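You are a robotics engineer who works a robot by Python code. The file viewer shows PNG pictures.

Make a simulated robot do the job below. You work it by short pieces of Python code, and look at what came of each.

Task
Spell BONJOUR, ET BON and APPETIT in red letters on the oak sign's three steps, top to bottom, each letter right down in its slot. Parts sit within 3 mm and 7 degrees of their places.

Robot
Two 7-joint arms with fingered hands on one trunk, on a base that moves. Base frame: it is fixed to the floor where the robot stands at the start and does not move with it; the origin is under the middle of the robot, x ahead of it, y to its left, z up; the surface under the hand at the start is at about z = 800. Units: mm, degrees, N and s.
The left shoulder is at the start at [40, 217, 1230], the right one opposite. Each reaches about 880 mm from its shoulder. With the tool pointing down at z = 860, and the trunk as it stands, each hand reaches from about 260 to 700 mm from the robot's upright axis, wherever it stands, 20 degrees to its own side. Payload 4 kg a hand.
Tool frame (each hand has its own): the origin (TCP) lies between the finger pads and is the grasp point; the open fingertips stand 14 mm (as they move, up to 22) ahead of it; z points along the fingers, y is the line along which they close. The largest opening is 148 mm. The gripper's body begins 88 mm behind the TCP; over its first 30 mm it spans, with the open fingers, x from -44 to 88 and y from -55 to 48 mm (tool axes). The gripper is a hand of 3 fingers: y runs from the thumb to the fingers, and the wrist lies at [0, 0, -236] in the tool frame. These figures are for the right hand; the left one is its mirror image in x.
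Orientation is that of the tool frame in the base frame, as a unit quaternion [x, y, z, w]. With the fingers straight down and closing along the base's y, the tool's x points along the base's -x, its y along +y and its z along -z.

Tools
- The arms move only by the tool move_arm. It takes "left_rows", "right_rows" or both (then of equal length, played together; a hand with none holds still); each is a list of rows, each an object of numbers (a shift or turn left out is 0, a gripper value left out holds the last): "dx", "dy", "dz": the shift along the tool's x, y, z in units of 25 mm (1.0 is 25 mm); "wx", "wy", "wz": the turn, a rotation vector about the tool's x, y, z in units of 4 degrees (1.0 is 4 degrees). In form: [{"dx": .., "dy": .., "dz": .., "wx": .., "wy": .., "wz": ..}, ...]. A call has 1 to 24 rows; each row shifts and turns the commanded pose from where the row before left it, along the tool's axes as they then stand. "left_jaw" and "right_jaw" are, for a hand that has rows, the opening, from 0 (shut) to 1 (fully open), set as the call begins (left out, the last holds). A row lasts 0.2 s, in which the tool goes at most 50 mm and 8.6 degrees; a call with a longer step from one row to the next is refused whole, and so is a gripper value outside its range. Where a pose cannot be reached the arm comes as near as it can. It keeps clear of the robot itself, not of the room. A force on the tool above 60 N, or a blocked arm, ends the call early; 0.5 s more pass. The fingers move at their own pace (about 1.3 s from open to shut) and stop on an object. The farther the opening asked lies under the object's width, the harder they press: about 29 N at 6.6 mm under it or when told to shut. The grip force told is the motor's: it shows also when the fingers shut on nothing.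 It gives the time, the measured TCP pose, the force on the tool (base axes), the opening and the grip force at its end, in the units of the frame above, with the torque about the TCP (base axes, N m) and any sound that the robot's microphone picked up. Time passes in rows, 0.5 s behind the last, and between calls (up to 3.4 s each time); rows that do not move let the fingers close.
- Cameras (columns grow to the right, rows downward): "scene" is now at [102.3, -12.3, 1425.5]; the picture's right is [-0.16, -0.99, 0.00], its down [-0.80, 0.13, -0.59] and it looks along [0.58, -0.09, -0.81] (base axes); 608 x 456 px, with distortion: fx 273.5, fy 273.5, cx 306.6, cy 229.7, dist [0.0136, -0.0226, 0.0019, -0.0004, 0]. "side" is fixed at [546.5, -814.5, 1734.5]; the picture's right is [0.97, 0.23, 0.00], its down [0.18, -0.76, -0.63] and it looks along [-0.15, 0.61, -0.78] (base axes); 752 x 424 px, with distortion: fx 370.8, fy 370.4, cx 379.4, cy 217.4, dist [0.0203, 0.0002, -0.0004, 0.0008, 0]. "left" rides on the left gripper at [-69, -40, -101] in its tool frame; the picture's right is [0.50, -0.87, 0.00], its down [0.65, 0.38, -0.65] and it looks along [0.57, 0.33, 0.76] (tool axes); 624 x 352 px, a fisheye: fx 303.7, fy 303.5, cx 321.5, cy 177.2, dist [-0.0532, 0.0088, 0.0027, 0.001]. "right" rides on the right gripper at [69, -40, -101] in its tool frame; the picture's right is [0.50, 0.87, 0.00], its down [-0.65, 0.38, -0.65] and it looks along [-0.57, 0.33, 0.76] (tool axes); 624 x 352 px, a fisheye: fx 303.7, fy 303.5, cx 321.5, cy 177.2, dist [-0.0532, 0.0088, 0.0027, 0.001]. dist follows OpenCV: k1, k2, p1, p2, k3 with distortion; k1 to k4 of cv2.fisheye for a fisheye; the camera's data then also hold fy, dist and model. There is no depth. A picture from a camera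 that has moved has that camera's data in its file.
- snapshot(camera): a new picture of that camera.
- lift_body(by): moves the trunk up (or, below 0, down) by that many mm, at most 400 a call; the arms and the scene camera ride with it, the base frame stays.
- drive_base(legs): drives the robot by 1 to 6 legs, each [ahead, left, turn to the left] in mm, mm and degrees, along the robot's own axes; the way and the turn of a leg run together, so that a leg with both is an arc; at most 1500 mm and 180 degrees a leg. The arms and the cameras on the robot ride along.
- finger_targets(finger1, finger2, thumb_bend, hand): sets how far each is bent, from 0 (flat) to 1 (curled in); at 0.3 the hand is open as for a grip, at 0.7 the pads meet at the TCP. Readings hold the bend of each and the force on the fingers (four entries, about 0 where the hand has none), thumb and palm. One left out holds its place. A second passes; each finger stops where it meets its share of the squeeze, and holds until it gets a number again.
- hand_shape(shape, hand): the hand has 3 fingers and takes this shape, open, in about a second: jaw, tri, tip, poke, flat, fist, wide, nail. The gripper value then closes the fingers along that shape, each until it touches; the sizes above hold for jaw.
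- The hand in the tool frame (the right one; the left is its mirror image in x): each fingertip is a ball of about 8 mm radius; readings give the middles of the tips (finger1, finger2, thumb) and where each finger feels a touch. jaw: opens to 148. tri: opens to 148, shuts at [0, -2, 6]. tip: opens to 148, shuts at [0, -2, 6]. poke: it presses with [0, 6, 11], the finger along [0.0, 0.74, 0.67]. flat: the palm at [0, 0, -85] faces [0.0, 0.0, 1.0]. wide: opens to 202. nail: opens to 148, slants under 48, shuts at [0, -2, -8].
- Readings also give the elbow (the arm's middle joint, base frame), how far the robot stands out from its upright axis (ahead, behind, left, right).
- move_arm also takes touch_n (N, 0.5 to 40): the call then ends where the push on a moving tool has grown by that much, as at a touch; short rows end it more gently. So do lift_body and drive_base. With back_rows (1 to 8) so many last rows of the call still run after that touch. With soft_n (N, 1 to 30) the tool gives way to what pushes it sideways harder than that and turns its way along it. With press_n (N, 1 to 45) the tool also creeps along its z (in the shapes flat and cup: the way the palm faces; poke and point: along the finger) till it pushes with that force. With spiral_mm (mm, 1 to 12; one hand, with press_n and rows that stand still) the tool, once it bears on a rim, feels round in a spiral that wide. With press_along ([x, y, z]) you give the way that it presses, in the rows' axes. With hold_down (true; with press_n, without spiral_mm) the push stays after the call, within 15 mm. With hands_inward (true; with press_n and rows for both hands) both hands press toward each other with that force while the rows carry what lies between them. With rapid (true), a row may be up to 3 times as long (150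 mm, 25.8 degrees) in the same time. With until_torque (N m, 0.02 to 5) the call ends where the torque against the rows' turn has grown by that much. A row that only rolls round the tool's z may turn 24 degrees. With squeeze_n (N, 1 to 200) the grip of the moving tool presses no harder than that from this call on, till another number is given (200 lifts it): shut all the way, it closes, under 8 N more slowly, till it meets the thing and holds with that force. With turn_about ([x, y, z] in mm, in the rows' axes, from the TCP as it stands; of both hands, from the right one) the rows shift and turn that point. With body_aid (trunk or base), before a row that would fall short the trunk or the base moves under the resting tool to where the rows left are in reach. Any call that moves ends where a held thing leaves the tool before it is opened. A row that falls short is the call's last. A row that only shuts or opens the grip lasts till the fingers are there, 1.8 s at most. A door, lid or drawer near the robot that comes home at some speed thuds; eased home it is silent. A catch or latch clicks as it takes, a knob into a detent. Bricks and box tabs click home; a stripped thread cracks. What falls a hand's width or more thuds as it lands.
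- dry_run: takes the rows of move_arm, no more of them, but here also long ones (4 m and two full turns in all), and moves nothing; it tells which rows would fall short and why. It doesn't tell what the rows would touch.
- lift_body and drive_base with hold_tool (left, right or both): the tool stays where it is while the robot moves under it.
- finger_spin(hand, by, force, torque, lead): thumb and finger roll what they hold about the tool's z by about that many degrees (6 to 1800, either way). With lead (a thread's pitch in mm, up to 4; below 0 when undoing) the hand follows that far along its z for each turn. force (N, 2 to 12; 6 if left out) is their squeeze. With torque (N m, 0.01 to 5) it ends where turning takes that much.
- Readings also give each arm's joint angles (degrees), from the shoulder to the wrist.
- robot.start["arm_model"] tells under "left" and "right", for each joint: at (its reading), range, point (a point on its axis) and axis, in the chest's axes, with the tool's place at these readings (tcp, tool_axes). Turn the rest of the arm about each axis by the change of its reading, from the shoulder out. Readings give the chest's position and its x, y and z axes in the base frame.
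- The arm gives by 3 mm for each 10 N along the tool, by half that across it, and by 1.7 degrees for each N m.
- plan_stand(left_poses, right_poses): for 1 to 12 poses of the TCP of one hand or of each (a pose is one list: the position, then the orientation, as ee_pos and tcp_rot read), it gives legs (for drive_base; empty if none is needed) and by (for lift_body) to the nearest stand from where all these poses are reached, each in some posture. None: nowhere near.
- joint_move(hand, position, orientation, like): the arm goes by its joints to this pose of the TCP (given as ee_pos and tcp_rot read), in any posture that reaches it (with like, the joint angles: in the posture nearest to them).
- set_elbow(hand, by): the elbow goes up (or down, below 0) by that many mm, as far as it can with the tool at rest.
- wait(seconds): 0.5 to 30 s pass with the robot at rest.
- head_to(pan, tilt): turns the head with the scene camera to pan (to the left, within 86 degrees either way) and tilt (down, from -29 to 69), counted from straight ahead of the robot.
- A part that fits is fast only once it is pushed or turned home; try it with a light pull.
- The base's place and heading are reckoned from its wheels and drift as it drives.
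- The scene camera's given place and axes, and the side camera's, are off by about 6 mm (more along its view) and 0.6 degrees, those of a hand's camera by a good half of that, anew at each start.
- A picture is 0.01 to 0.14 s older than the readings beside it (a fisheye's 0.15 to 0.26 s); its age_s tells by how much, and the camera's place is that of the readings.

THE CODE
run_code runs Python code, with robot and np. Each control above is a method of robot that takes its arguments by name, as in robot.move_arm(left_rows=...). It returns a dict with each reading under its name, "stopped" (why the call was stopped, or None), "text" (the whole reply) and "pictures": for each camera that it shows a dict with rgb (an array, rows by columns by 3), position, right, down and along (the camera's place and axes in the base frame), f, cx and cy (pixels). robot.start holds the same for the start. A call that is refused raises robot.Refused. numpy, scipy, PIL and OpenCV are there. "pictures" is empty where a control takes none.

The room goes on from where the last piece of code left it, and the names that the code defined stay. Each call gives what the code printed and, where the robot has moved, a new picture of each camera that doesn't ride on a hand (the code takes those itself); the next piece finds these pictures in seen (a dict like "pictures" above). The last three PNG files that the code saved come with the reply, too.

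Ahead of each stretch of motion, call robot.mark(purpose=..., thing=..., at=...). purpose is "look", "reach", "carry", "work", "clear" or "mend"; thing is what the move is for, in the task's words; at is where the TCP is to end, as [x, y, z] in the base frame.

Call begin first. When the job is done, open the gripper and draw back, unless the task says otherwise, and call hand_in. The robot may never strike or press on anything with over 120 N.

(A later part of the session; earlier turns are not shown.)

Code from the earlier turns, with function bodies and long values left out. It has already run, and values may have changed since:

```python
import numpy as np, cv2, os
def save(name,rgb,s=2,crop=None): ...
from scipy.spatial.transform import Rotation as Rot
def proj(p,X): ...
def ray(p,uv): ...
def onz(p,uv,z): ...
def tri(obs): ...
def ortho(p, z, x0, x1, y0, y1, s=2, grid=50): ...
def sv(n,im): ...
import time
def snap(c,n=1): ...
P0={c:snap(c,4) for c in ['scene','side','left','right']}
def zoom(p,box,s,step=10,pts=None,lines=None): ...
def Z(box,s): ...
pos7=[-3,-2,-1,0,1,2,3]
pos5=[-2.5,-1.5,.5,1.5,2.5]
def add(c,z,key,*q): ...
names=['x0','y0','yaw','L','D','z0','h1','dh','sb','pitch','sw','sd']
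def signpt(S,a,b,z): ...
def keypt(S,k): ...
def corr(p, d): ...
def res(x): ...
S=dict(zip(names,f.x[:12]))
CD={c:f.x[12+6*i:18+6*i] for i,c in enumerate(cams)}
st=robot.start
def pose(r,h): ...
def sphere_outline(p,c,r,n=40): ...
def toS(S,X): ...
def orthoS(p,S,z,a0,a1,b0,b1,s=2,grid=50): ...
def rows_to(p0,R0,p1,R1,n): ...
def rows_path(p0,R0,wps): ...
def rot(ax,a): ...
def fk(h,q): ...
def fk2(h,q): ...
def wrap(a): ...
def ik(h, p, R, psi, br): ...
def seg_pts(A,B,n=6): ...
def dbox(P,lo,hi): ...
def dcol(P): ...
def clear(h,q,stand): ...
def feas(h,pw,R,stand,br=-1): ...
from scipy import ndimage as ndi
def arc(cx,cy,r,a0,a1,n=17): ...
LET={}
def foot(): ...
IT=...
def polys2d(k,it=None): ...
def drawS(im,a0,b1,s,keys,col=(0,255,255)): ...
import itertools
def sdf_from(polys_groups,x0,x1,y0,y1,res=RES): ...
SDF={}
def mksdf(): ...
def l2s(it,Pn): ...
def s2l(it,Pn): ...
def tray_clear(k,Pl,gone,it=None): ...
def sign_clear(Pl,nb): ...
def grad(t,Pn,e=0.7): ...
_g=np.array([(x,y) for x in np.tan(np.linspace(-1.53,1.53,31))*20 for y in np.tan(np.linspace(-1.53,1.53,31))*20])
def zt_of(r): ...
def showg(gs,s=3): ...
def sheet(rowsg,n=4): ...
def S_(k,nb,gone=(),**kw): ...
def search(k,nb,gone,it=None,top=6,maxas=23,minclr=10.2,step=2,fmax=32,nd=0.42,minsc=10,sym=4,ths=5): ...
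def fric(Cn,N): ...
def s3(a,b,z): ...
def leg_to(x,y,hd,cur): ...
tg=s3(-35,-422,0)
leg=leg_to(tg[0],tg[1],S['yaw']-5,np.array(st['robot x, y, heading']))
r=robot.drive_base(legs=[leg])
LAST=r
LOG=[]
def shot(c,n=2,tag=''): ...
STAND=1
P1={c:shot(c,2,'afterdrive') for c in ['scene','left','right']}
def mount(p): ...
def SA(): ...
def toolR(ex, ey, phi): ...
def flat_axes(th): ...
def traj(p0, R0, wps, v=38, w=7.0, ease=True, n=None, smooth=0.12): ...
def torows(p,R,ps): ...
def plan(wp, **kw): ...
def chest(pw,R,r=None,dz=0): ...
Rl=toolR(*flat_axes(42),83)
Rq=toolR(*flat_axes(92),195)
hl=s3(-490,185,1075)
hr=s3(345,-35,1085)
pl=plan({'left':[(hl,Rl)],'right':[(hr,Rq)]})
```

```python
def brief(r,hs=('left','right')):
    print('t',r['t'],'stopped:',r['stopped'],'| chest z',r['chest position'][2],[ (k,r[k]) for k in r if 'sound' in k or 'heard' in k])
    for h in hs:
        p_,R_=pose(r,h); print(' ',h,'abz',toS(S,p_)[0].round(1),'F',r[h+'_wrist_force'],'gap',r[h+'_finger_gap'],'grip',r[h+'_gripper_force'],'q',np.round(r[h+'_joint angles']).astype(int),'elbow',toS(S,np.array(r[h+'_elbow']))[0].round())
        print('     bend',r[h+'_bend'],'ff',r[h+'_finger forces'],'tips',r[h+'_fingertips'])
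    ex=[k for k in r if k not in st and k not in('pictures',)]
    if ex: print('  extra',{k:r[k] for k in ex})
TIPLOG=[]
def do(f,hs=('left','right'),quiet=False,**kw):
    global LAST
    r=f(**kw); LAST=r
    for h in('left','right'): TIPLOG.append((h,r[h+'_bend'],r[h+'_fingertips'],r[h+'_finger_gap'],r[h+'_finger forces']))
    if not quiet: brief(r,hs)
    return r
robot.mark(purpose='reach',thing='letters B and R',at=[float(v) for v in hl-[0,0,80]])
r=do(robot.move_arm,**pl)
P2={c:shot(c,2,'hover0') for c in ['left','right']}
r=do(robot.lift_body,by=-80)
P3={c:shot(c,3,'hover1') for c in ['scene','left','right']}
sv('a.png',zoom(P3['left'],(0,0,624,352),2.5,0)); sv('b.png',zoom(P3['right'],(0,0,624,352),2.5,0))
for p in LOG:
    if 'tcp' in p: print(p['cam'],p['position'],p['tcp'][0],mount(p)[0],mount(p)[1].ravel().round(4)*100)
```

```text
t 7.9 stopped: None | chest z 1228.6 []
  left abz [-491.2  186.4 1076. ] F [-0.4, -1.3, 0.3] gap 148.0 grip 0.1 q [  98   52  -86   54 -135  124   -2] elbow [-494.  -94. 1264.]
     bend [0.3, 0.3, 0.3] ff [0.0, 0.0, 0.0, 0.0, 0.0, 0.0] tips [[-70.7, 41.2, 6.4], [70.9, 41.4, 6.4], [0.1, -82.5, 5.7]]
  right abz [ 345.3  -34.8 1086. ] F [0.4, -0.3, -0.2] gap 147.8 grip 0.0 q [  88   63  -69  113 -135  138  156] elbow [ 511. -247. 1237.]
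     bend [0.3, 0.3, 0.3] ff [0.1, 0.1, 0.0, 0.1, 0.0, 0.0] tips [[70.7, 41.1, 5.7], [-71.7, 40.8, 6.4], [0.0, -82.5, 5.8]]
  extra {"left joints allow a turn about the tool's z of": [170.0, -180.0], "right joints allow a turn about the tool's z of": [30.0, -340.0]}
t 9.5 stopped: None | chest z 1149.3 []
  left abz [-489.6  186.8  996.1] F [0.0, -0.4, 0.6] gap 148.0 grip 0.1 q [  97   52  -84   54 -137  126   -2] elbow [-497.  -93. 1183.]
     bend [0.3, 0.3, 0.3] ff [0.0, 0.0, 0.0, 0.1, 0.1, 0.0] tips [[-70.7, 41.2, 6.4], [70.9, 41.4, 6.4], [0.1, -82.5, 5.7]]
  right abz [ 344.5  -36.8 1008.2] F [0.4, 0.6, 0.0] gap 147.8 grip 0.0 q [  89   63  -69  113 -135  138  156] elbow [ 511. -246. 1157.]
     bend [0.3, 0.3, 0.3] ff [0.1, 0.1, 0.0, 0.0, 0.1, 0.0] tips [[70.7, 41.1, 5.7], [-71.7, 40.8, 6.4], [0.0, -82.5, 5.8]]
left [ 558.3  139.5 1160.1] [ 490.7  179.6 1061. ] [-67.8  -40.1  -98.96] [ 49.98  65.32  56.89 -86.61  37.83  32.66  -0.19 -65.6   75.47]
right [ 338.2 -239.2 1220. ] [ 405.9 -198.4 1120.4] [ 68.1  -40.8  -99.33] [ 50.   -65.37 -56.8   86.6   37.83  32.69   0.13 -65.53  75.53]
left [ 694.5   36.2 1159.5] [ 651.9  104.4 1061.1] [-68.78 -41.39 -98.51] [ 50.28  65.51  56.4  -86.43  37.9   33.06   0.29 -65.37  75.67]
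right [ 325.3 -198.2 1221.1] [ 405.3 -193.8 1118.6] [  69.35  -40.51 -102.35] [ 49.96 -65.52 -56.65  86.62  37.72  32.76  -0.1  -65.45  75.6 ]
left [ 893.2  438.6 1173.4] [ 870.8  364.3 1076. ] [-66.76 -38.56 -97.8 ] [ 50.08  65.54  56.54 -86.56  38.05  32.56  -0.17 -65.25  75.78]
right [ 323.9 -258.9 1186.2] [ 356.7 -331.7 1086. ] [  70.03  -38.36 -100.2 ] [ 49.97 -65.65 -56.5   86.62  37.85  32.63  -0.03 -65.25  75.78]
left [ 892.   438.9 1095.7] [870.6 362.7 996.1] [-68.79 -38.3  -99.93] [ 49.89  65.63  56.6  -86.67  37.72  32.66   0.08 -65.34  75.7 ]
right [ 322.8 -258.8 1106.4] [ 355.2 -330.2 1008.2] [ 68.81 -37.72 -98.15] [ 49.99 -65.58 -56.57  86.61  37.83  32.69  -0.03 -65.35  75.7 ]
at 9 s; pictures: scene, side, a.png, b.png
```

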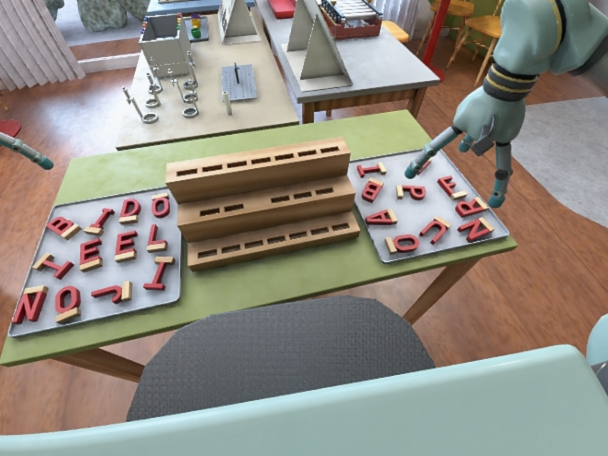

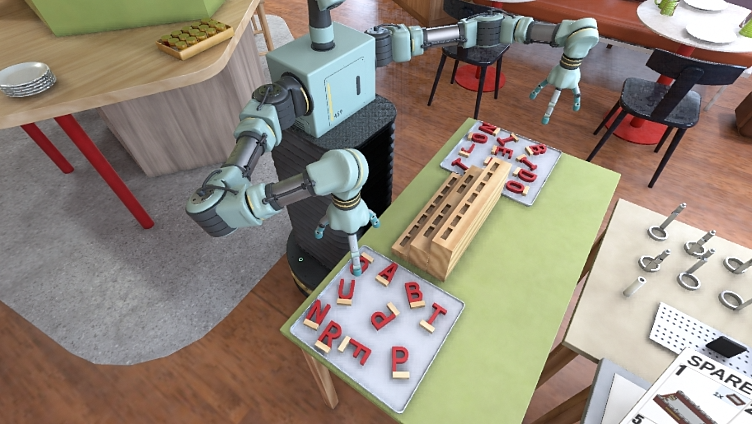

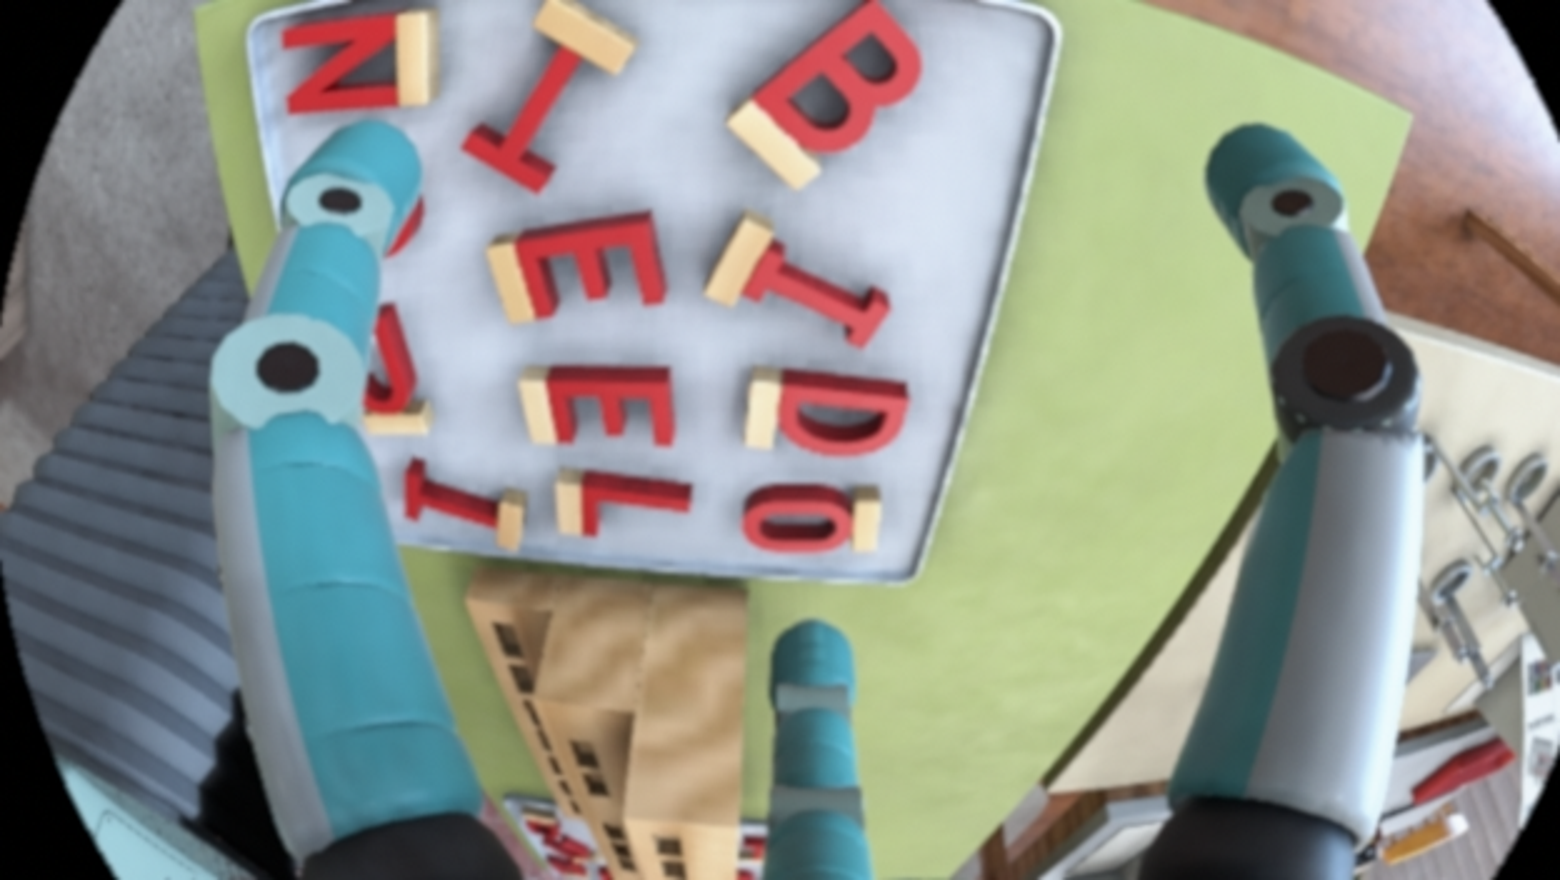

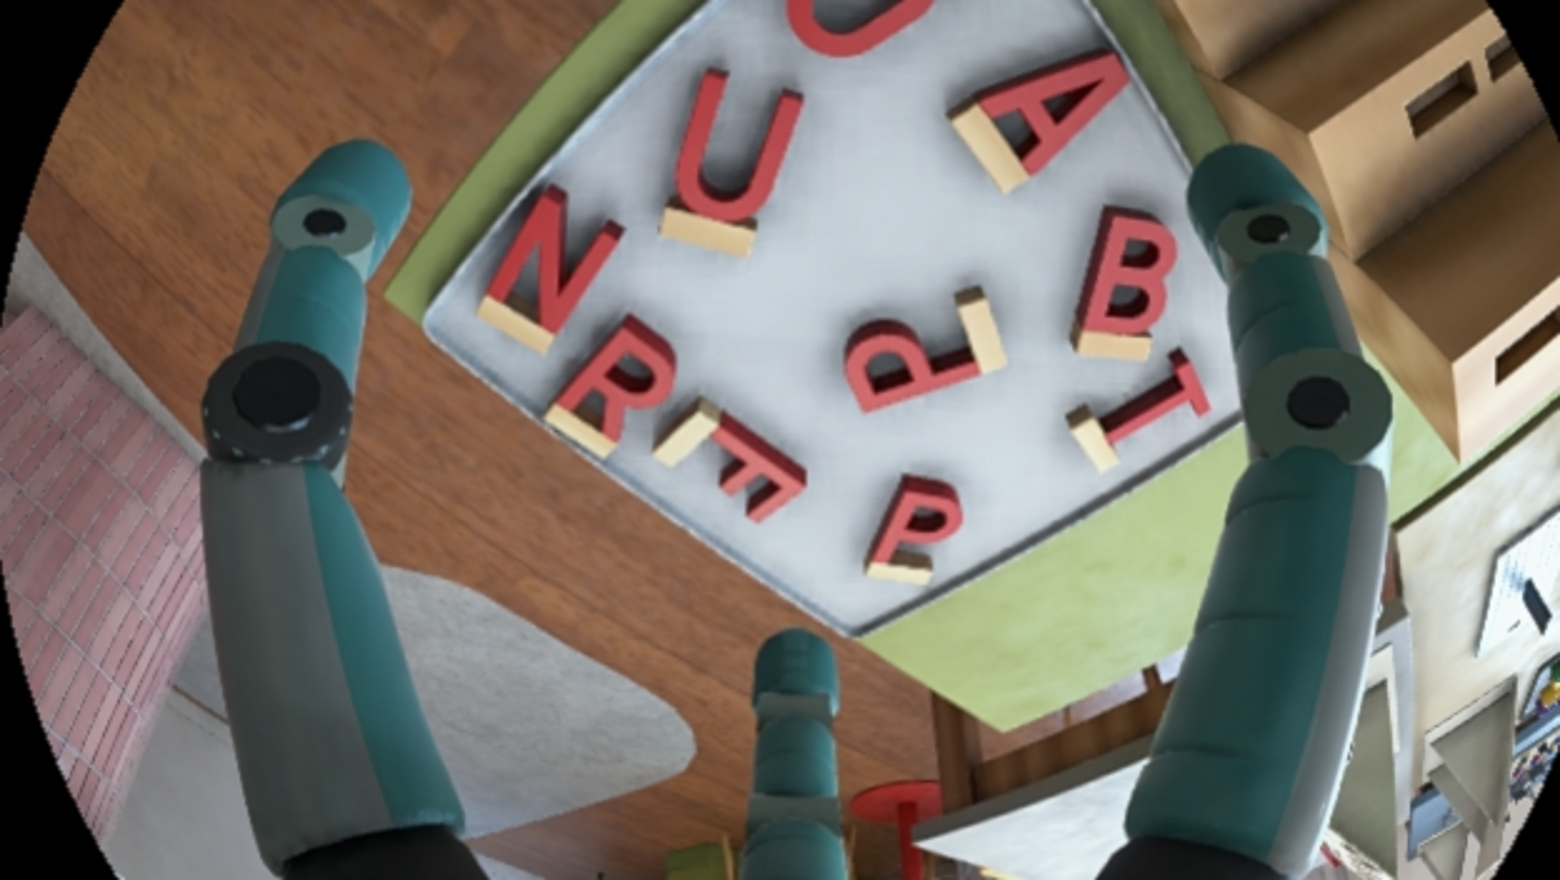

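```python
from scipy.sparse import lil_matrix
MOUNT={h:(np.mean([mount(p)[0] for p in LOG if p['cam']==h],0),Rot.from_matrix([mount(p)[1] for p in LOG if p['cam']==h]).mean().as_matrix()) for h in('left','right')}
print(MOUNT)
DIM=dict(ls=1.,TH=12.,FW=39.,FH=14.,e=0.,zf=812.)   # zf: tray floor
def let_samples(t,sp=1.5):
    # rows: x,y,nx,ny,kind(0 letter,1 foot) ; foot in unit coordinates
    out=[]
    for q in LET[t]:
        q=np.array(q,float); L_=np.r_[0,np.cumsum(np.linalg.norm(np.roll(q,-1,0)-q,axis=1))]; qc=np.vstack([q,q[:1]])
        for s in np.arange(sp/2,L_[-1],sp):
            f=lambda s:np.array([np.interp(s%L_[-1],L_,qc[:,0]),np.interp(s%L_[-1],L_,qc[:,1])])
            a,b,c=f(s-1.3),f(s),f(s+1.3); d1=b-a; d2=c-b
            if d1@d2/np.linalg.norm(d1)/np.linalg.norm(d2)<.93: continue
            d=(c-a)/np.linalg.norm(c-a)
            if b[1]<1.5: continue
            out.append([*b,d[1],-d[0],0])
    for u in np.linspace(-.42,.42,20): out.append([u,-1,0,-1,1]); out.append([u,0,0,1,1])
    for v in np.linspace(-.82,-.18,7): out.append([.5,v,1,0,1]); out.append([-.5,v,-1,0,1])
    return np.array(out)
def mksamples():
    global LS
    LS={t:let_samples(t) for t in LET}
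mksamples()
def let_xyz(sm,lev,D):
    ft=sm[:,4]==1
    x=np.where(ft,sm[:,0]*D['FW'],sm[:,0]*D['ls']+sm[:,2]*D['e']); y=np.where(ft,sm[:,1]*D['FH'],sm[:,1]*D['ls']+sm[:,3]*D['e'])
    return np.c_[x,y,-lev*D['TH']]       # face at n=0, back at -TH
def to_world(p,S_):
    # camera dict in the sign frame (a,b,z)
    t=np.radians(S_['yaw']); M=np.array([[np.sin(t),-np.cos(t),0],[np.cos(t),np.sin(t),0],[0,0,1]])
    q=dict(p); q['position']=M@(p['position']-[S_['x0'],S_['y0'],0])
    for k in('right','down','along'): q[k]=M@p[k]
    return q
def bil(img,uv): return np.stack([ndi.map_coordinates(img[...,c],[uv[...,1].ravel(),uv[...,0].ravel()],order=3,prefilter=False,mode='nearest') for c in range(3)],-1).reshape(uv.shape[:-1]+(3,))
def fimg(p):
    if 'fimg' not in p: p['fimg']=np.stack([ndi.spline_filter(ndi.gaussian_filter(p['rgb'][...,c].astype(float),.5),3) for c in range(3)],-1)
    return p['fimg']
def edge_search(p,uv,nv,chan,win):
    # chan: per-sample colour weights; edge = largest rise of chan·rgb along +nv
    s=np.arange(-win-.5,win+.51,.25); pr=bil(fimg(p),uv[:,None]+s[None,:,None]*nv[:,None]); v=(pr*chan[:,None]).sum(-1)
    g=v[:,4:]-v[:,:-4]; sg=s[2:-2]; gw=g*np.exp(-.5*(sg/(win*1.2))**2); j=gw.argmax(1); i=np.arange(len(j))
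    for _ in range(4):
        j=np.clip(j,1,len(sg)-2); j=j+np.where(g[i,j+1]>g[i,j],1,np.where(g[i,j-1]>g[i,j],-1,0))
    ok=(j>0)&(j<len(sg)-1); j=np.clip(j,1,len(sg)-2)
    a,b,c=g[i,j-1],g[i,j],g[i,j+1]; off=sg[j]+.25*np.clip(.5*(a-c)/(a-2*b+c-1e-9),-1,1)
    return off,np.where(ok,b,0)
def teal(c): return (c[...,1]>c[...,0]*1.12+4)&(c[...,2]>c[...,0]*1.12+4)
def inimg(p,uv,m=4):
    H_,W_=p['rgb'].shape[:2]; ok=(uv[:,0]>m)&(uv[:,0]<W_-1-m)&(uv[:,1]>m)&(uv[:,1]<H_-1-m)
    if p['model']=='fisheye': ok&=np.hypot(uv[:,0]-p['cx'],uv[:,1]-p['cy'])<300
    if 'occ' in p: ok&=~p['occ'][np.clip(uv[:,1].round().astype(int),0,H_-1),np.clip(uv[:,0].round().astype(int),0,W_-1)]
    return ok
def sign_hidden(X,C,SD):
    # X points, C camera, in the sign frame
    hid=np.zeros(len(X),bool); d=C-X
    for i in range(3):
        lo=np.array([-SD['L']/2+.5,i*SD['D']+.5,700]); hi=np.array([SD['L']/2-.5,3*SD['D']-.5,SD['z0']+SD['h1']+i*SD['dh']-.7])
        t0=(lo-X)/d; t1=(hi-X)/d; tn=np.minimum(t0,t1).max(1); tf=np.maximum(t0,t1).min(1); hid|=(tf>np.maximum(tn,0))&(tn<1)
    return hid
def measure_letter(p,q,t,R,o,win,D=None,hide=None):
    # q camera in the frame of (R,o); returns samples, level, measured uv, normal, strength
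    D=D or DIM; sm=np.vstack([LS[t],LS[t]]); lev=np.r_[np.zeros(len(LS[t])),np.ones(len(LS[t]))]
    Xl=let_xyz(sm,lev,D); C=R.T@(q['position']-o); d=C-Xl; facing=(d[:,:2]*sm[:,2:4]).sum(1)>0
    vis=(lev==0)|facing
    for f in(.25,.5,.75,1):
        Pn=Xl[:,:2]+d[:,:2]*(f*D['TH']/d[:,2])[:,None]; vis&=(lev==0)|(SDF[t](Pn)>f*1.2*np.minimum(1,np.abs((d[:,:2]*sm[:,2:4]).sum(1))/d[:,2]*6)-.15)
    X=Xl@R.T+o; uv=proj(q,X); T=np.c_[-sm[:,3],sm[:,2],0*lev]@R.T; tv=proj(q,X+T)-uv; nv=np.c_[tv[:,1],-tv[:,0]]; nv/=np.linalg.norm(nv,axis=1,keepdims=True)
    nv*=np.sign(((proj(q,X+np.c_[sm[:,2:4],0*lev]@R.T)-uv)*nv).sum(1))[:,None]
    n=len(LS[t]); wall=np.tile(np.abs(((uv[n:]-uv[:n])*nv[:n]).sum(1)),2)
    ft=sm[:,4]==1; joint=ft&(sm[:,3]==1)&(SDF[t](Xl[:,:2]+[0,1.5])<0); nearj=ft&(sm[:,3]==1)&~joint&(SDF[t](Xl[:,:2]+[0,4])<2.5)
    inner=(lev==0)&facing&~joint
    vis&=~(inner&(wall<2.5))&~nearj&~(joint&(lev==1))&inimg(p,uv)
    if hide is not None: vis&=~hide(X)
    chan=np.where(ft[:,None],np.where(inner[:,None],[-.5,-.5,0],[-1,0,1.]),np.where(inner[:,None],[-1,0,0.],[-.25,1,0.]))
    chan[joint]=[0,-1,0]
    sm,lev,uv,nv,chan,ft,inner,joint=[a[vis] for a in(sm,lev,uv,nv,chan,ft,inner,joint)]
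    if not len(sm): return None
    off,g=edge_search(p,uv,nv,chan,win); m=uv+off[:,None]*nv
    ci=bil(fimg(p),m-1.8*nv); co=bil(fimg(p),m+2*nv)
    isred=lambda c:(c[:,0]>1.35*c[:,1]+3); 
    ok=(g>7)&~teal(co)&~teal(ci)&np.where(ft,(ci[:,0]>ci[:,2]+8)&(ci[:,0]<1.6*ci[:,1]),isred(ci))&np.where(~ft&~inner,~isred(co),True)&np.where(~ft&inner|joint,isred(co),True)
    return dict(sm=sm[ok],lev=lev[ok],uv=m[ok],nv=nv[ok],g=g[ok],off=off[ok],nvis=len(ok))
def sign_samples():
    out=[]  # step, pos, ua (x sw), ub (x sd), uL, uD, na, nb, kind
    for stp,ps in enumerate([pos7,pos5,pos7]):
        for a in ps:
            for u in np.linspace(-.4,.4,9): out+=[[stp,a,u,.5,0,0,0,1,0],[stp,a,u,-.5,0,0,0,-1,0]]
            for u in(-.2,0,.2): out+=[[stp,a,.5,u,0,0,1,0,0],[stp,a,-.5,u,0,0,-1,0,0]]
        for u in np.linspace(-.48,.48,40): out.append([stp,0,0,0,u,0,0,1,1])
    return np.array(out)
SS=sign_samples()
def sign_xyz(sm,SD):
    k=sm[:,8]; return np.c_[sm[:,1]*SD['pitch']+sm[:,2]*SD['sw']+sm[:,4]*SD['L'],(sm[:,0]+sm[:,5])*SD['D']+(k==0)*(SD['sb']+sm[:,3]*SD['sd']),SD['z0']+SD['h1']+sm[:,0]*SD['dh']]
def measure_sign(p,q,SD,win,sel=None):
    sm=SS if sel is None else SS[sel(SS)]; X=sign_xyz(sm,SD); uv=proj(q,X); N=np.c_[sm[:,6:8],0*sm[:,0]]; T=np.c_[-sm[:,7],sm[:,6],0*sm[:,0]]
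    tv=proj(q,X+T)-uv; nv=np.c_[tv[:,1],-tv[:,0]]; nv/=np.linalg.norm(nv,axis=1,keepdims=True); dn=((proj(q,X+N)-uv)*nv).sum(1); nv*=np.sign(dn)[:,None]
    vis=inimg(p,uv)&~sign_hidden(X,q['position'],SD)&(np.abs(dn)*SD['sd']>3.5)&((sm[:,8]==0)|(q['position'][1]<X[:,1]-30))&((X-q['position'])@q['along']>0)
    sm,uv,nv=sm[vis],uv[vis],nv[vis]
    if not len(sm): return None
    off,g=edge_search(p,uv,nv,np.tile([.7,.3,0],(len(sm),1)),win); m=uv+off[:,None]*nv
    ci=bil(fimg(p),m-1.8*nv); co=bil(fimg(p),m+1.8*nv)
    ok=(g>7)&(co[:,0]>co[:,2]+15)&(co[:,0]<1.5*co[:,1])&(co[:,0]>co[:,1]+5)&(ci[:,0]>=ci[:,1]-2)&(ci[:,0]<2.5*ci[:,1]+15)
    return dict(sm=sm[ok],uv=m[ok],nv=nv[ok],g=g[ok],off=off[ok])
def flatpose(it,D=None):
    D=D or DIM; t=np.radians(it[3]); return np.array([[np.cos(t),-np.sin(t),0],[np.sin(t),np.cos(t),0],[0,0,1]]),np.array([it[1],it[2],D['zf']+D['TH']])
def letter_lines(q,t,R,o,D=None,back=True):
    D=D or DIM; Ls=[]
    for g in [np.array(a)*D['ls'] for a in LET[t]]+[np.array([(-.5,-1),(.5,-1),(.5,0),(-.5,0)])*[D['FW'],D['FH']]]:
        g=np.vstack([g,g[:1]]); g=np.vstack([np.linspace(g[i],g[i+1],4)[:-1] for i in range(len(g)-1)]+[g[-1:]])
        for n in([0,-D['TH']] if back else [0]): Ls.append(proj(q,np.c_[g,np.full(len(g),n)]@R.T+o))
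    return Ls
def slot_lines(q,SD):
    Ls=[]
    for stp,ps in enumerate([pos7,pos5,pos7]):
        for a in ps:
            g=np.array([(-.5,-.5),(0,-.5),(.5,-.5),(.5,.5),(0,.5),(-.5,.5),(-.5,-.5)]); Ls.append(proj(q,np.c_[a*SD['pitch']+g[:,0]*SD['sw'],stp*SD['D']+SD['sb']+g[:,1]*SD['sd'],np.full(7,SD['z0']+SD['h1']+stp*SD['dh'])]))
    return Ls
ims=[]
for p in [P3['left'],P3['right'],P1['left'],P1['right']]:
    q=to_world(p,S); Ls=slot_lines(q,S)
    for k,it in IT.items(): Ls+=letter_lines(q,it[0],*flatpose(it),back=False)
    ims.append(zoom(p,(60,0,560,300),3,0,lines=Ls))
sv('a.png',np.vstack(ims[:2])); sv('b.png',np.vstack(ims[2:]))
```

```text
{'left': (array([-68.03, -39.59, -98.8 ]), array([[ 0.5 ,  0.65,  0.57],
       [-0.87,  0.38,  0.33],
       [ 0.  , -0.65,  0.76]])), 'right': (array([  69.07,  -39.35, -100.01]), array([[ 0.5 , -0.66, -0.57],
       [ 0.87,  0.38,  0.33],
       [-0.  , -0.65,  0.76]]))}
at 9 s; pictures: a.png, b.png
```

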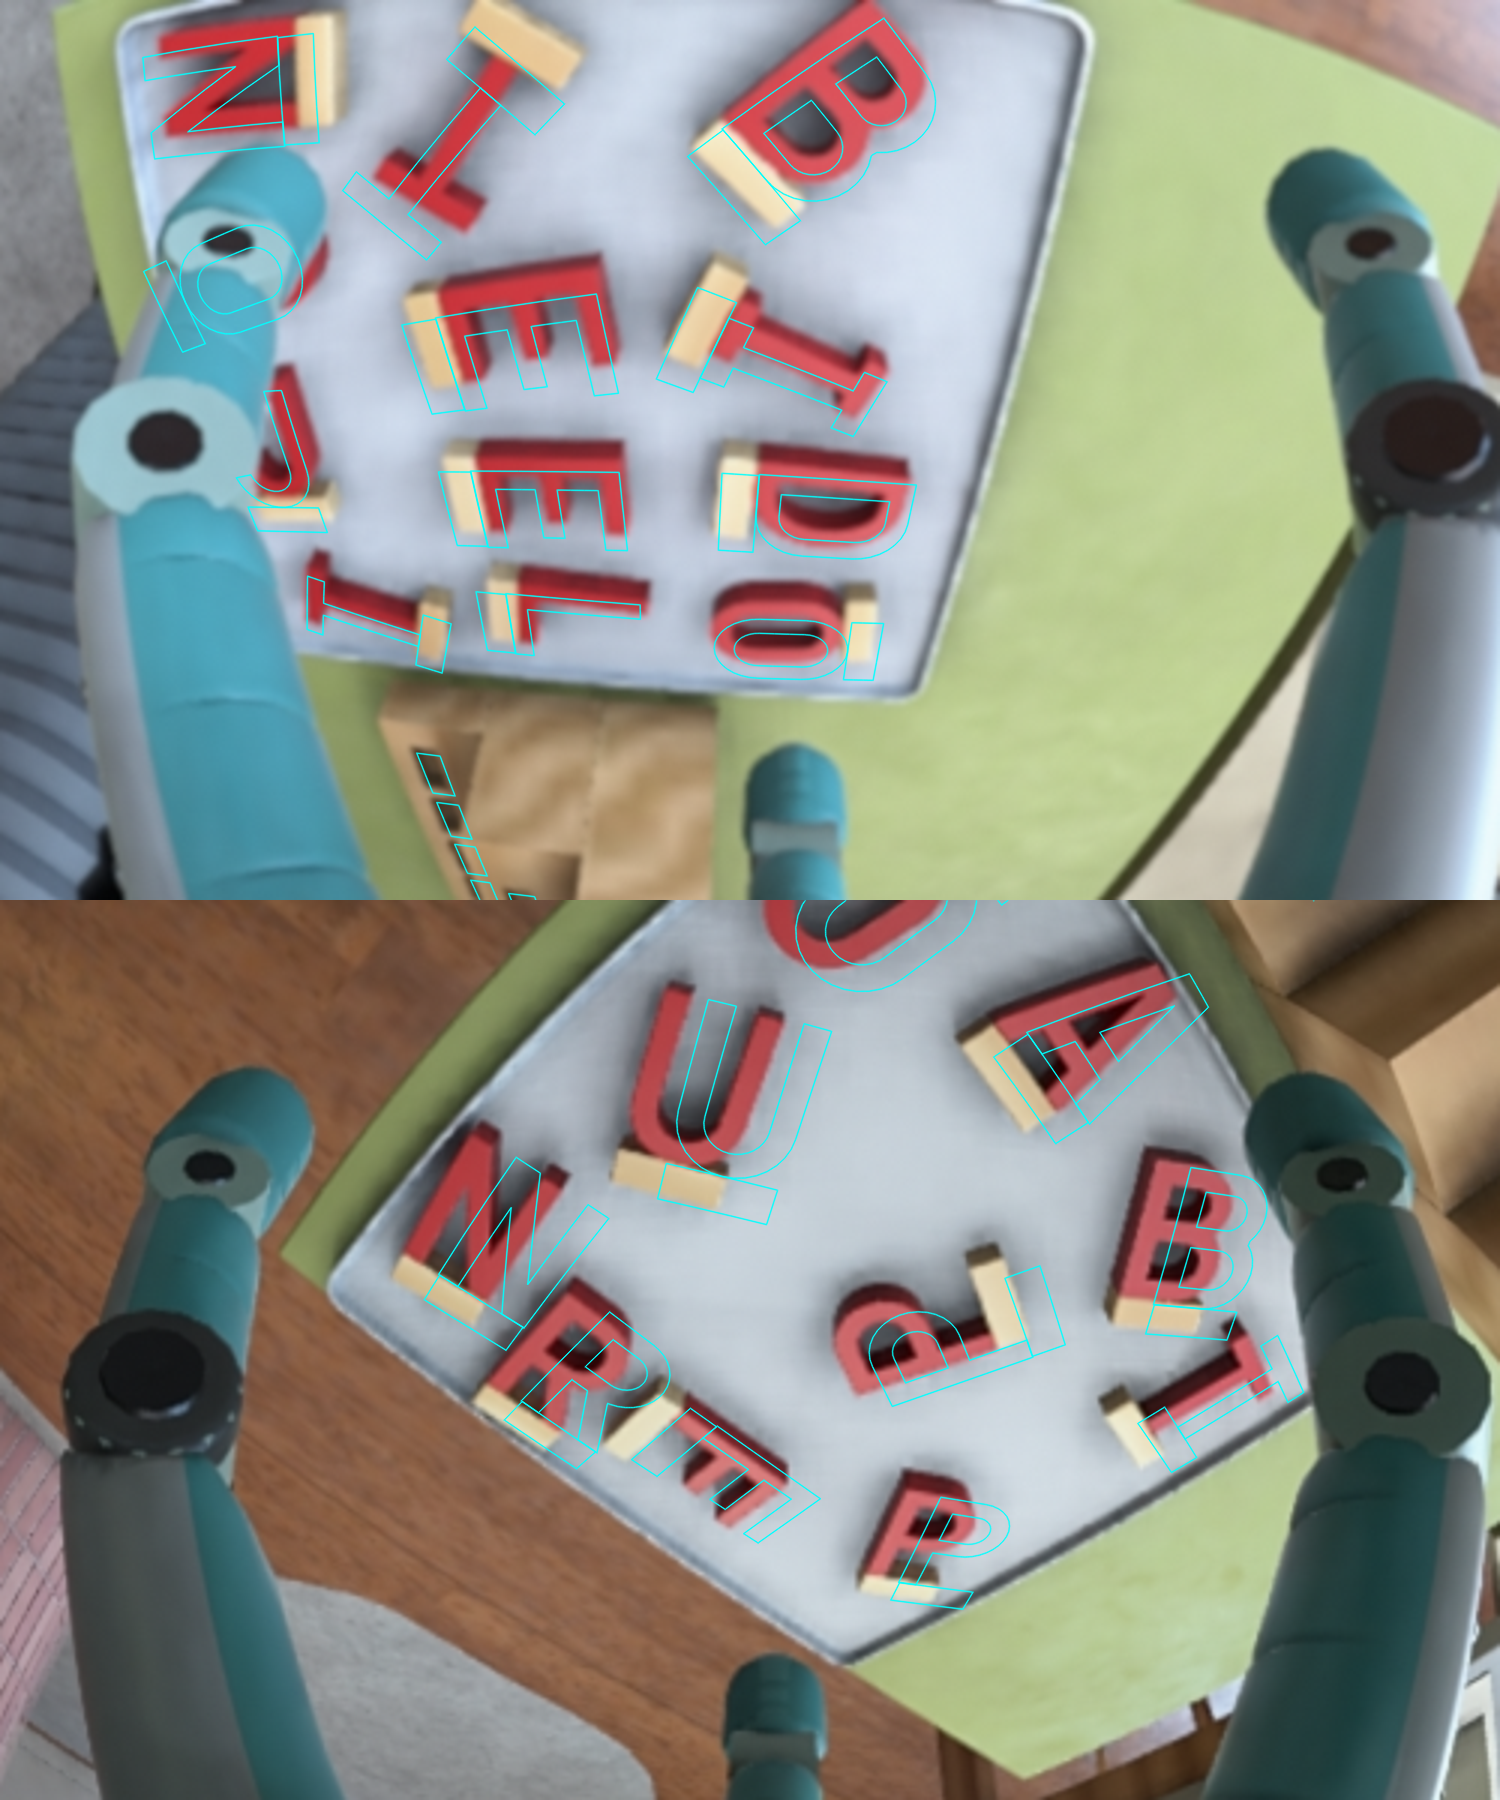

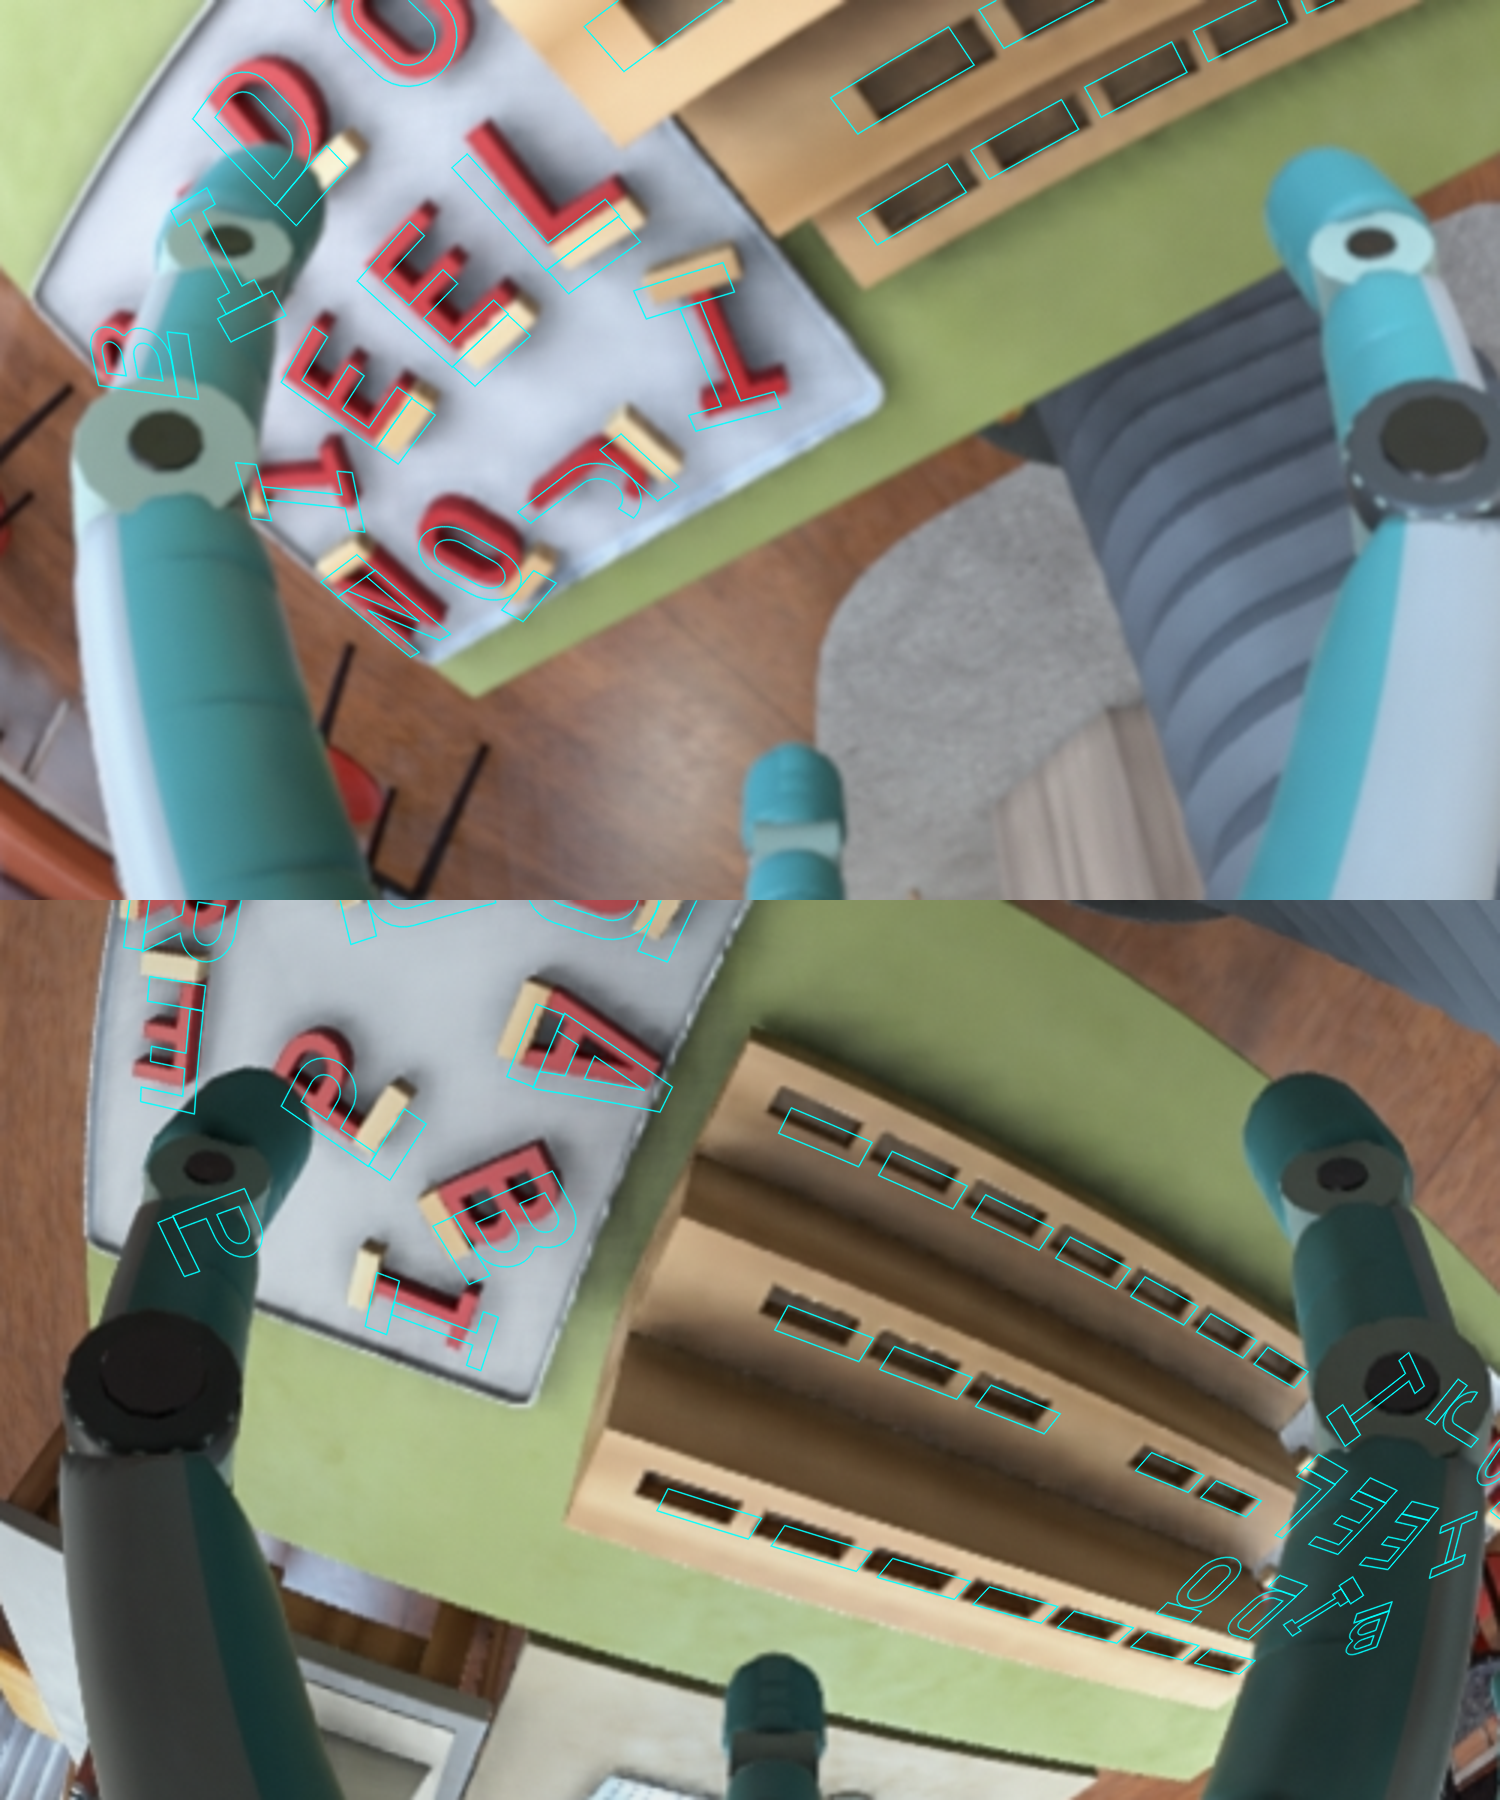

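```python
def redmap(p):
    if 'red' not in p:
        c=p['rgb'].astype(np.float32); p['red']=np.clip(((c[...,0]-c[...,1])/(c[...,0]+c[...,1]+20)-.13)/.1,0,1)*(c[...,2]>.72*c[...,1]-6)
        p['beige']=np.clip((c[...,0]-c[...,2]-12)/25,0,1)*(1-p['red'])*(c[...,0]>c[...,1])
    return p['red'].astype(np.float32)
def render(q,t,R,o,shape,D=None,ss=4):
    D=D or DIM; out=[]
    for gs in ([np.array(a)*D['ls'] for a in LET[t]],[np.array([(-.5,-1),(.5,-1),(.5,0),(-.5,0)])*[D['FW'],D['FH']]]):
        m=np.zeros(shape,np.uint8)
        for n in np.linspace(0,-D['TH'],7):
            t_=np.zeros(shape,np.uint8); cv2.fillPoly(t_,[np.round(proj(q,np.c_[g,np.full(len(g),n)]@R.T+o)*16).astype(np.int32) for g in gs],1,cv2.LINE_8,4); m|=t_
        out.append(m.astype(np.float32))
    return out
def coarse(p,q,t,R,o,w=16):
    rm=redmap(p); bm=p['beige'].astype(np.float32); pad=60; q2=dict(q); q2['cx']=q['cx']+pad; q2['cy']=q['cy']+pad
    c=proj(q,R@[0,23,0]+o)
    if not inimg(p,c[None],0)[0] or (o-q['position'])@q['along']<0: return None,0
    sh=(rm.shape[0]+2*pad,rm.shape[1]+2*pad); mr,mf=render(q2,t,R,o,sh); ys,xs=np.nonzero(mr+mf)
    y0,y1,x0,x1=ys.min()-3,ys.max()+4,xs.min()-3,xs.max()+4
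    if y0<w or x0<w or y1>sh[0]-w or x1>sh[1]-w: return None,0
    I=np.dstack([np.pad(rm,pad),np.pad(bm,pad)*.6])[y0-w:y1+w,x0-w:x1+w]; T=np.dstack([mr,mf*(1-mr)*.6])[y0:y1,x0:x1]
    sc=cv2.matchTemplate(np.ascontiguousarray(I),np.ascontiguousarray(T),cv2.TM_CCOEFF_NORMED); j=np.unravel_index(sc.argmax(),sc.shape)
    return np.array([j[1]-w,j[0]-w],float),float(sc.max())
def shifted(q,s): q=dict(q); q['cx']=q['cx']+s[0]; q['cy']=q['cy']+s[1]; return q
def coarse_sign(p,q,SD,w=14):
    Ls=slot_lines(q,SD); g=p['rgb'][...,0].astype(np.float32); g=np.log(g+20); g=ndi.gaussian_filter(g,.7)-ndi.gaussian_filter(g,6); m=np.zeros(g.shape,np.uint8)
    for L in Ls:
        if inimg(p,L,10).all(): cv2.fillPoly(m,[np.round(L*16).astype(np.int32)],1,cv2.LINE_8,4)
    if m.sum()<60: return None
    m=m.astype(np.float32); m=m-ndi.gaussian_filter(m,4)
    sc=cv2.matchTemplate(np.pad(-g,w),m,cv2.TM_CCORR); j=np.unravel_index(sc.argmax(),sc.shape); return np.array([j[1]-w,j[0]-w],float)
def basecam(p):
    # mean of the camera's own reading and the TCP reading
    q={k:p[k] for k in('position','right','down','along','f','fy','cx','cy','dist','model')}
    if 'tcp' in p:
        t,R=p['tcp']; m=MOUNT[p['cam']]; M=np.array([p['right'],p['down'],p['along']]).T
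        q['position']=.5*(p['position']+t+R@m[0]); q['right'],q['down'],q['along']=Rot.from_matrix([M,R@m[1]]).mean().as_matrix().T
    return q
V={'stand0':np.array([S['x0'],S['y0'],S['yaw']]),'stand1':np.array([S['x0'],S['y0'],S['yaw']]),'sign':np.array([S[k] for k in names[3:]]),'dim':np.array([1.,12,39,14,0,2.]),
   'cam_scene':CD['scene'].copy(),'cam_side':CD['side'].copy(),'cam_right':np.zeros(6),'cam_left':np.zeros(6)}
for k,it in IT.items(): V['it_'+k]=np.array(it[1:],float)
PRI={'cam_scene':(np.zeros(6),[4,4,7,.4,.4,.4]),'cam_side':(np.zeros(6),[4,4,7,.4,.4,.4]),'cam_right':(np.zeros(6),[2,2,3.5,.22,.22,.22]),'cam_left':(np.zeros(6),[2,2,3.5,.22,.22,.22]),'dim':(V['dim'].copy(),[.05,2,2,2,.5,1.5])}
def getS(V,stand): return dict(zip(names,np.r_[V['stand%d'%stand],V['sign']]))
def getD(V): d=V['dim']; return dict(ls=d[0],TH=d[1],FW=d[2],FH=d[3],e=d[4],zf=V['sign'][2]+d[5])
def wcam(p,V):
    if 'bq' not in p: p['bq']=basecam(p)
    return to_world(corr(p['bq'],V['cam_'+p['cam']]+V.get('pic%d'%p['id'],0)),getS(V,p['stand']))
def number():
    for i,p in enumerate(LOG): p['id']=i
number()
def measure_all(pics,win,useco):
    M=[]; D=getD(V)
    for p in pics:
        q=wcam(p,V); SD=getS(V,p['stand']); far=p['cam'] in('scene','side')
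        s=coarse_sign(p,q,SD,6 if far else 14) if useco else np.zeros(2)
        if s is not None and not p.get('nosign'):
            m=measure_sign(p,shifted(q,s),SD,min(win,1.5) if far else win)
            if m and len(m['uv'])>15: m.update(p=p,k=None); M.append(m)
        if far: continue
        for k in IT:
            if k in p.get('gone',()): continue
            it=(IT[k][0],*V['it_'+k]); R,o=flatpose(it,D)
            if np.linalg.norm(o-q['position'])>520: continue
            s=np.zeros(2)
            if useco:
                s,sc=coarse(p,q,it[0],R,o)
                if sc<.62: continue
            m=measure_letter(p,shifted(q,s),it[0],R,o,win,D,hide=lambda X:sign_hidden(X,q['position'],SD))
            if m and len(m['uv'])>45: m.update(p=p,k=k); M.append(m)
    return M
def mres(m,V,q=None):
    q=q or wcam(m['p'],V)
    if m['k'] is None: X=sign_xyz(m['sm'],getS(V,m['p']['stand']))
    else:
        D=getD(V); R,o=flatpose((None,*V['it_'+m['k']]),D); X=let_xyz(m['sm'],m['lev'],D)@R.T+o
    return ((proj(q,X)-m['uv'])*m['nv']).sum(1)
def deps(m):
    p=m['p']; return ['stand%d'%p['stand'],'cam_'+p['cam'],'pic%d'%p['id'],'sign']+([] if m['k'] is None else ['dim','it_'+m['k']])
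def bundle(M,free=None,iters=6,sc=.5,extra=()):
    for m in M:
        p=m['p']; k='pic%d'%p['id']
        if k not in V: V[k]=np.zeros(6)
        PRI[k]=(np.zeros(6),{'side':[.01]*3+[.001]*3,'scene':[.8]*3+[.12]*3}.get(p['cam'],[.6]*3+[.1]*3))
    keys=sorted({d for m in M for d in deps(m)}|{d for f,ds in extra for d in ds}); keys=[k for k in keys if free is None or free(k)]
    ix={};n=0
    for k in keys: ix[k]=np.arange(n,n+len(V[k])); n+=len(V[k])
    for it in range(iters):
        H=np.eye(n)*1e-6; g=np.zeros(n)
        for m in list(M)+list(extra):
            f,ds=((lambda V_:mres(m,V_)),deps(m)) if isinstance(m,dict) else m
            ds=[d for d in ds if d in ix]
            if not ds: continue
            r0=f(V); J=[]
            for d in ds:
                for i in range(len(V[d])):
                    V[d][i]+=1e-3; J.append((f(V)-r0)/1e-3); V[d][i]-=1e-3
            J=np.array(J).T; I_=np.concatenate([ix[d] for d in ds])
            w=1/(1+(r0/(sc*max(1,3-it)))**2)/(.35**2)*min(.3,40/len(r0)*(1 if m['k'] else 3)) if isinstance(m,dict) else np.ones(len(r0))
            H[np.ix_(I_,I_)]+=J.T@(J*w[:,None]); g[I_]+=J.T@(w*r0)
        for k in keys:
            if k in PRI: w=1/np.array(PRI[k][1],float)**2; H[ix[k],ix[k]]+=w; g[ix[k]]+=w*(V[k]-PRI[k][0])
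        dx=-np.linalg.solve(H,g)
        for k in keys: V[k]+=dx[ix[k]]
    sd=np.sqrt(np.diag(np.linalg.inv(H))); return {k:sd[ix[k]] for k in keys}
def report(M,sd):
    print('median abs',np.median(np.abs(np.concatenate([mres(m,V) for m in M]))))
    for k in sd:
        if not k.startswith(('it_','pic')): print(k,V[k].round(3),'+-',sd[k].round(2))
t0=time.time()
M=measure_all(LOG,2.5,True); print([(m['p']['id'],m['k'],len(m['uv'])) for m in M])
sd=bundle(M,iters=6,sc=1.); report(M,sd); print(time.time()-t0)
M=measure_all(LOG,2,False); sd=bundle(M,iters=5); report(M,sd); print(time.time()-t0)
def overlay(p,box=(60,0,560,300),s=3,back=False):
    q=wcam(p,V); Ls=slot_lines(q,getS(V,p['stand'])); D=getD(V)
    for k in IT:
        if k in p.get('gone',()): continue
        R,o=flatpose((None,*V['it_'+k]),D)
        if np.linalg.norm(o-q['position'])<600: Ls+=letter_lines(q,IT[k][0],R,o,D,back=back)
    return zoom(p,box,s,0,lines=Ls)
sv('a.png',np.vstack([overlay(P3['left']),overlay(P3['right'])])); sv('b.png',np.vstack([overlay(P1['left']),overlay(P1['right'])]))
```

```text
[(0, None, 575), (1, None, 400), (2, 'Nl', 226), (2, 'On', 258), (3, None, 558), (3, 'Br', 208), (3, 'A', 158), (4, None, 576), (5, None, 111), (5, 'On', 260), (5, 'J', 194), (5, 'T1', 196), (5, 'T2', 134), (5, 'E1', 209), (5, 'E2', 242), (5, 'L', 188), (5, 'D', 206), (6, None, 466), (6, 'Tr', 170), (6, 'Br', 219), (6, 'P2', 216), (6, 'F', 254), (6, 'A', 218), (7, None, 368), (7, 'Nl', 154), (7, 'On', 134), (7, 'J', 201), (7, 'T1', 194), (7, 'T2', 106), (7, 'E1', 278), (7, 'E2', 248), (7, 'L', 188), (7, 'Bl', 155), (7, 'I', 167), (7, 'D', 276), (7, 'Of', 270), (8, None, 92), (8, 'Tr', 196), (8, 'Pf', 219), (8, 'Br', 256), (8, 'P2', 228), (8, 'F', 257), (8, 'A', 193), (8, 'R', 225), (8, 'U', 213),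 (8, 'Nr', 224), (9, None, 570), (10, None, 208), (10, 'Nl', 241), (10, 'J', 156), (10, 'T1', 199), (10, 'T2', 114), (10, 'E1', 299), (10, 'E2', 267), (10, 'L', 177), (10, 'Bl', 162), (10, 'I', 170), (10, 'D', 271), (10, 'Of', 266), (11, 'Tr', 195), (11, 'Pf', 241), (11, 'Br', 266), (11, 'P2', 224), (11, 'F', 259), (11, 'A', 223), (11, 'R', 235), (11, 'U', 225), (11, 'Nr', 203)]
median abs 0.16384289280837594
cam_left [-2.39  2.25  0.56 -0.03  0.32  0.18] +- [0.56 1.19 1.37 0.06 0.07 0.07]
cam_right [ 0.65 -0.7   3.44  0.04  0.19 -0.31] +- [0.63 1.19 1.38 0.07 0.08 0.07]
cam_scene [ 4.57  4.41 -7.47 -0.21 -0.08 -0.1 ] +- [1.88 2.08 1.62 0.17 0.17 0.09]
cam_side [ 2.35 -0.09 -1.41  0.04  0.38  0.13] +- [2.66 2.59 3.17 0.13 0.13 0.11]
dim [ 1.   12.22 39.49 14.13  0.08  2.  ] +- [0.   0.06 0.11 0.05 0.02 1.5 ]
sign [382.06  59.9  802.68  29.64  64.87  21.14  50.9   40.73  14.7 ] +- [18.4   0.09  2.31  1.54  0.12  0.08  0.07  0.13  0.06]
stand0 [514.67 -20.85 -21.43] +- [0.76 0.77 0.09]
stand1 [509.87 -26.4  -22.3 ] +- [0.48 0.49 0.07]
9.770459175109863
median abs 0.15175233556381015
cam_left [-2.57  2.45  0.81  0.03  0.34  0.16] +- [0.54 1.18 1.37 0.06 0.07 0.07]
cam_right [ 0.54 -0.65  3.75  0.08  0.21 -0.34] +- [0.63 1.18 1.37 0.07 0.08 0.07]
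cam_scene [ 4.5   4.44 -7.45 -0.24 -0.08 -0.12] +- [1.88 2.08 1.61 0.17 0.17 0.09]
cam_side [ 2.05  0.38 -2.27  0.06  0.4   0.08] +- [2.49 2.47 2.99 0.12 0.12 0.11]
dim [ 1.   12.28 39.58 14.11  0.03  2.  ] +- [0.   0.06 0.11 0.05 0.02 1.5 ]
sign [394.82  59.94 802.16  29.45  64.91  21.11  50.93  40.8   14.72] +- [52.39  0.09  2.3   1.54  0.11  0.08  0.07  0.12  0.06]
stand0 [514.89 -20.27 -21.41] +- [0.74 0.74 0.09]
stand1 [509.69 -26.26 -22.28] +- [0.46 0.47 0.07]
16.867722034454346
at 9 s; pictures: a.png, b.png
```

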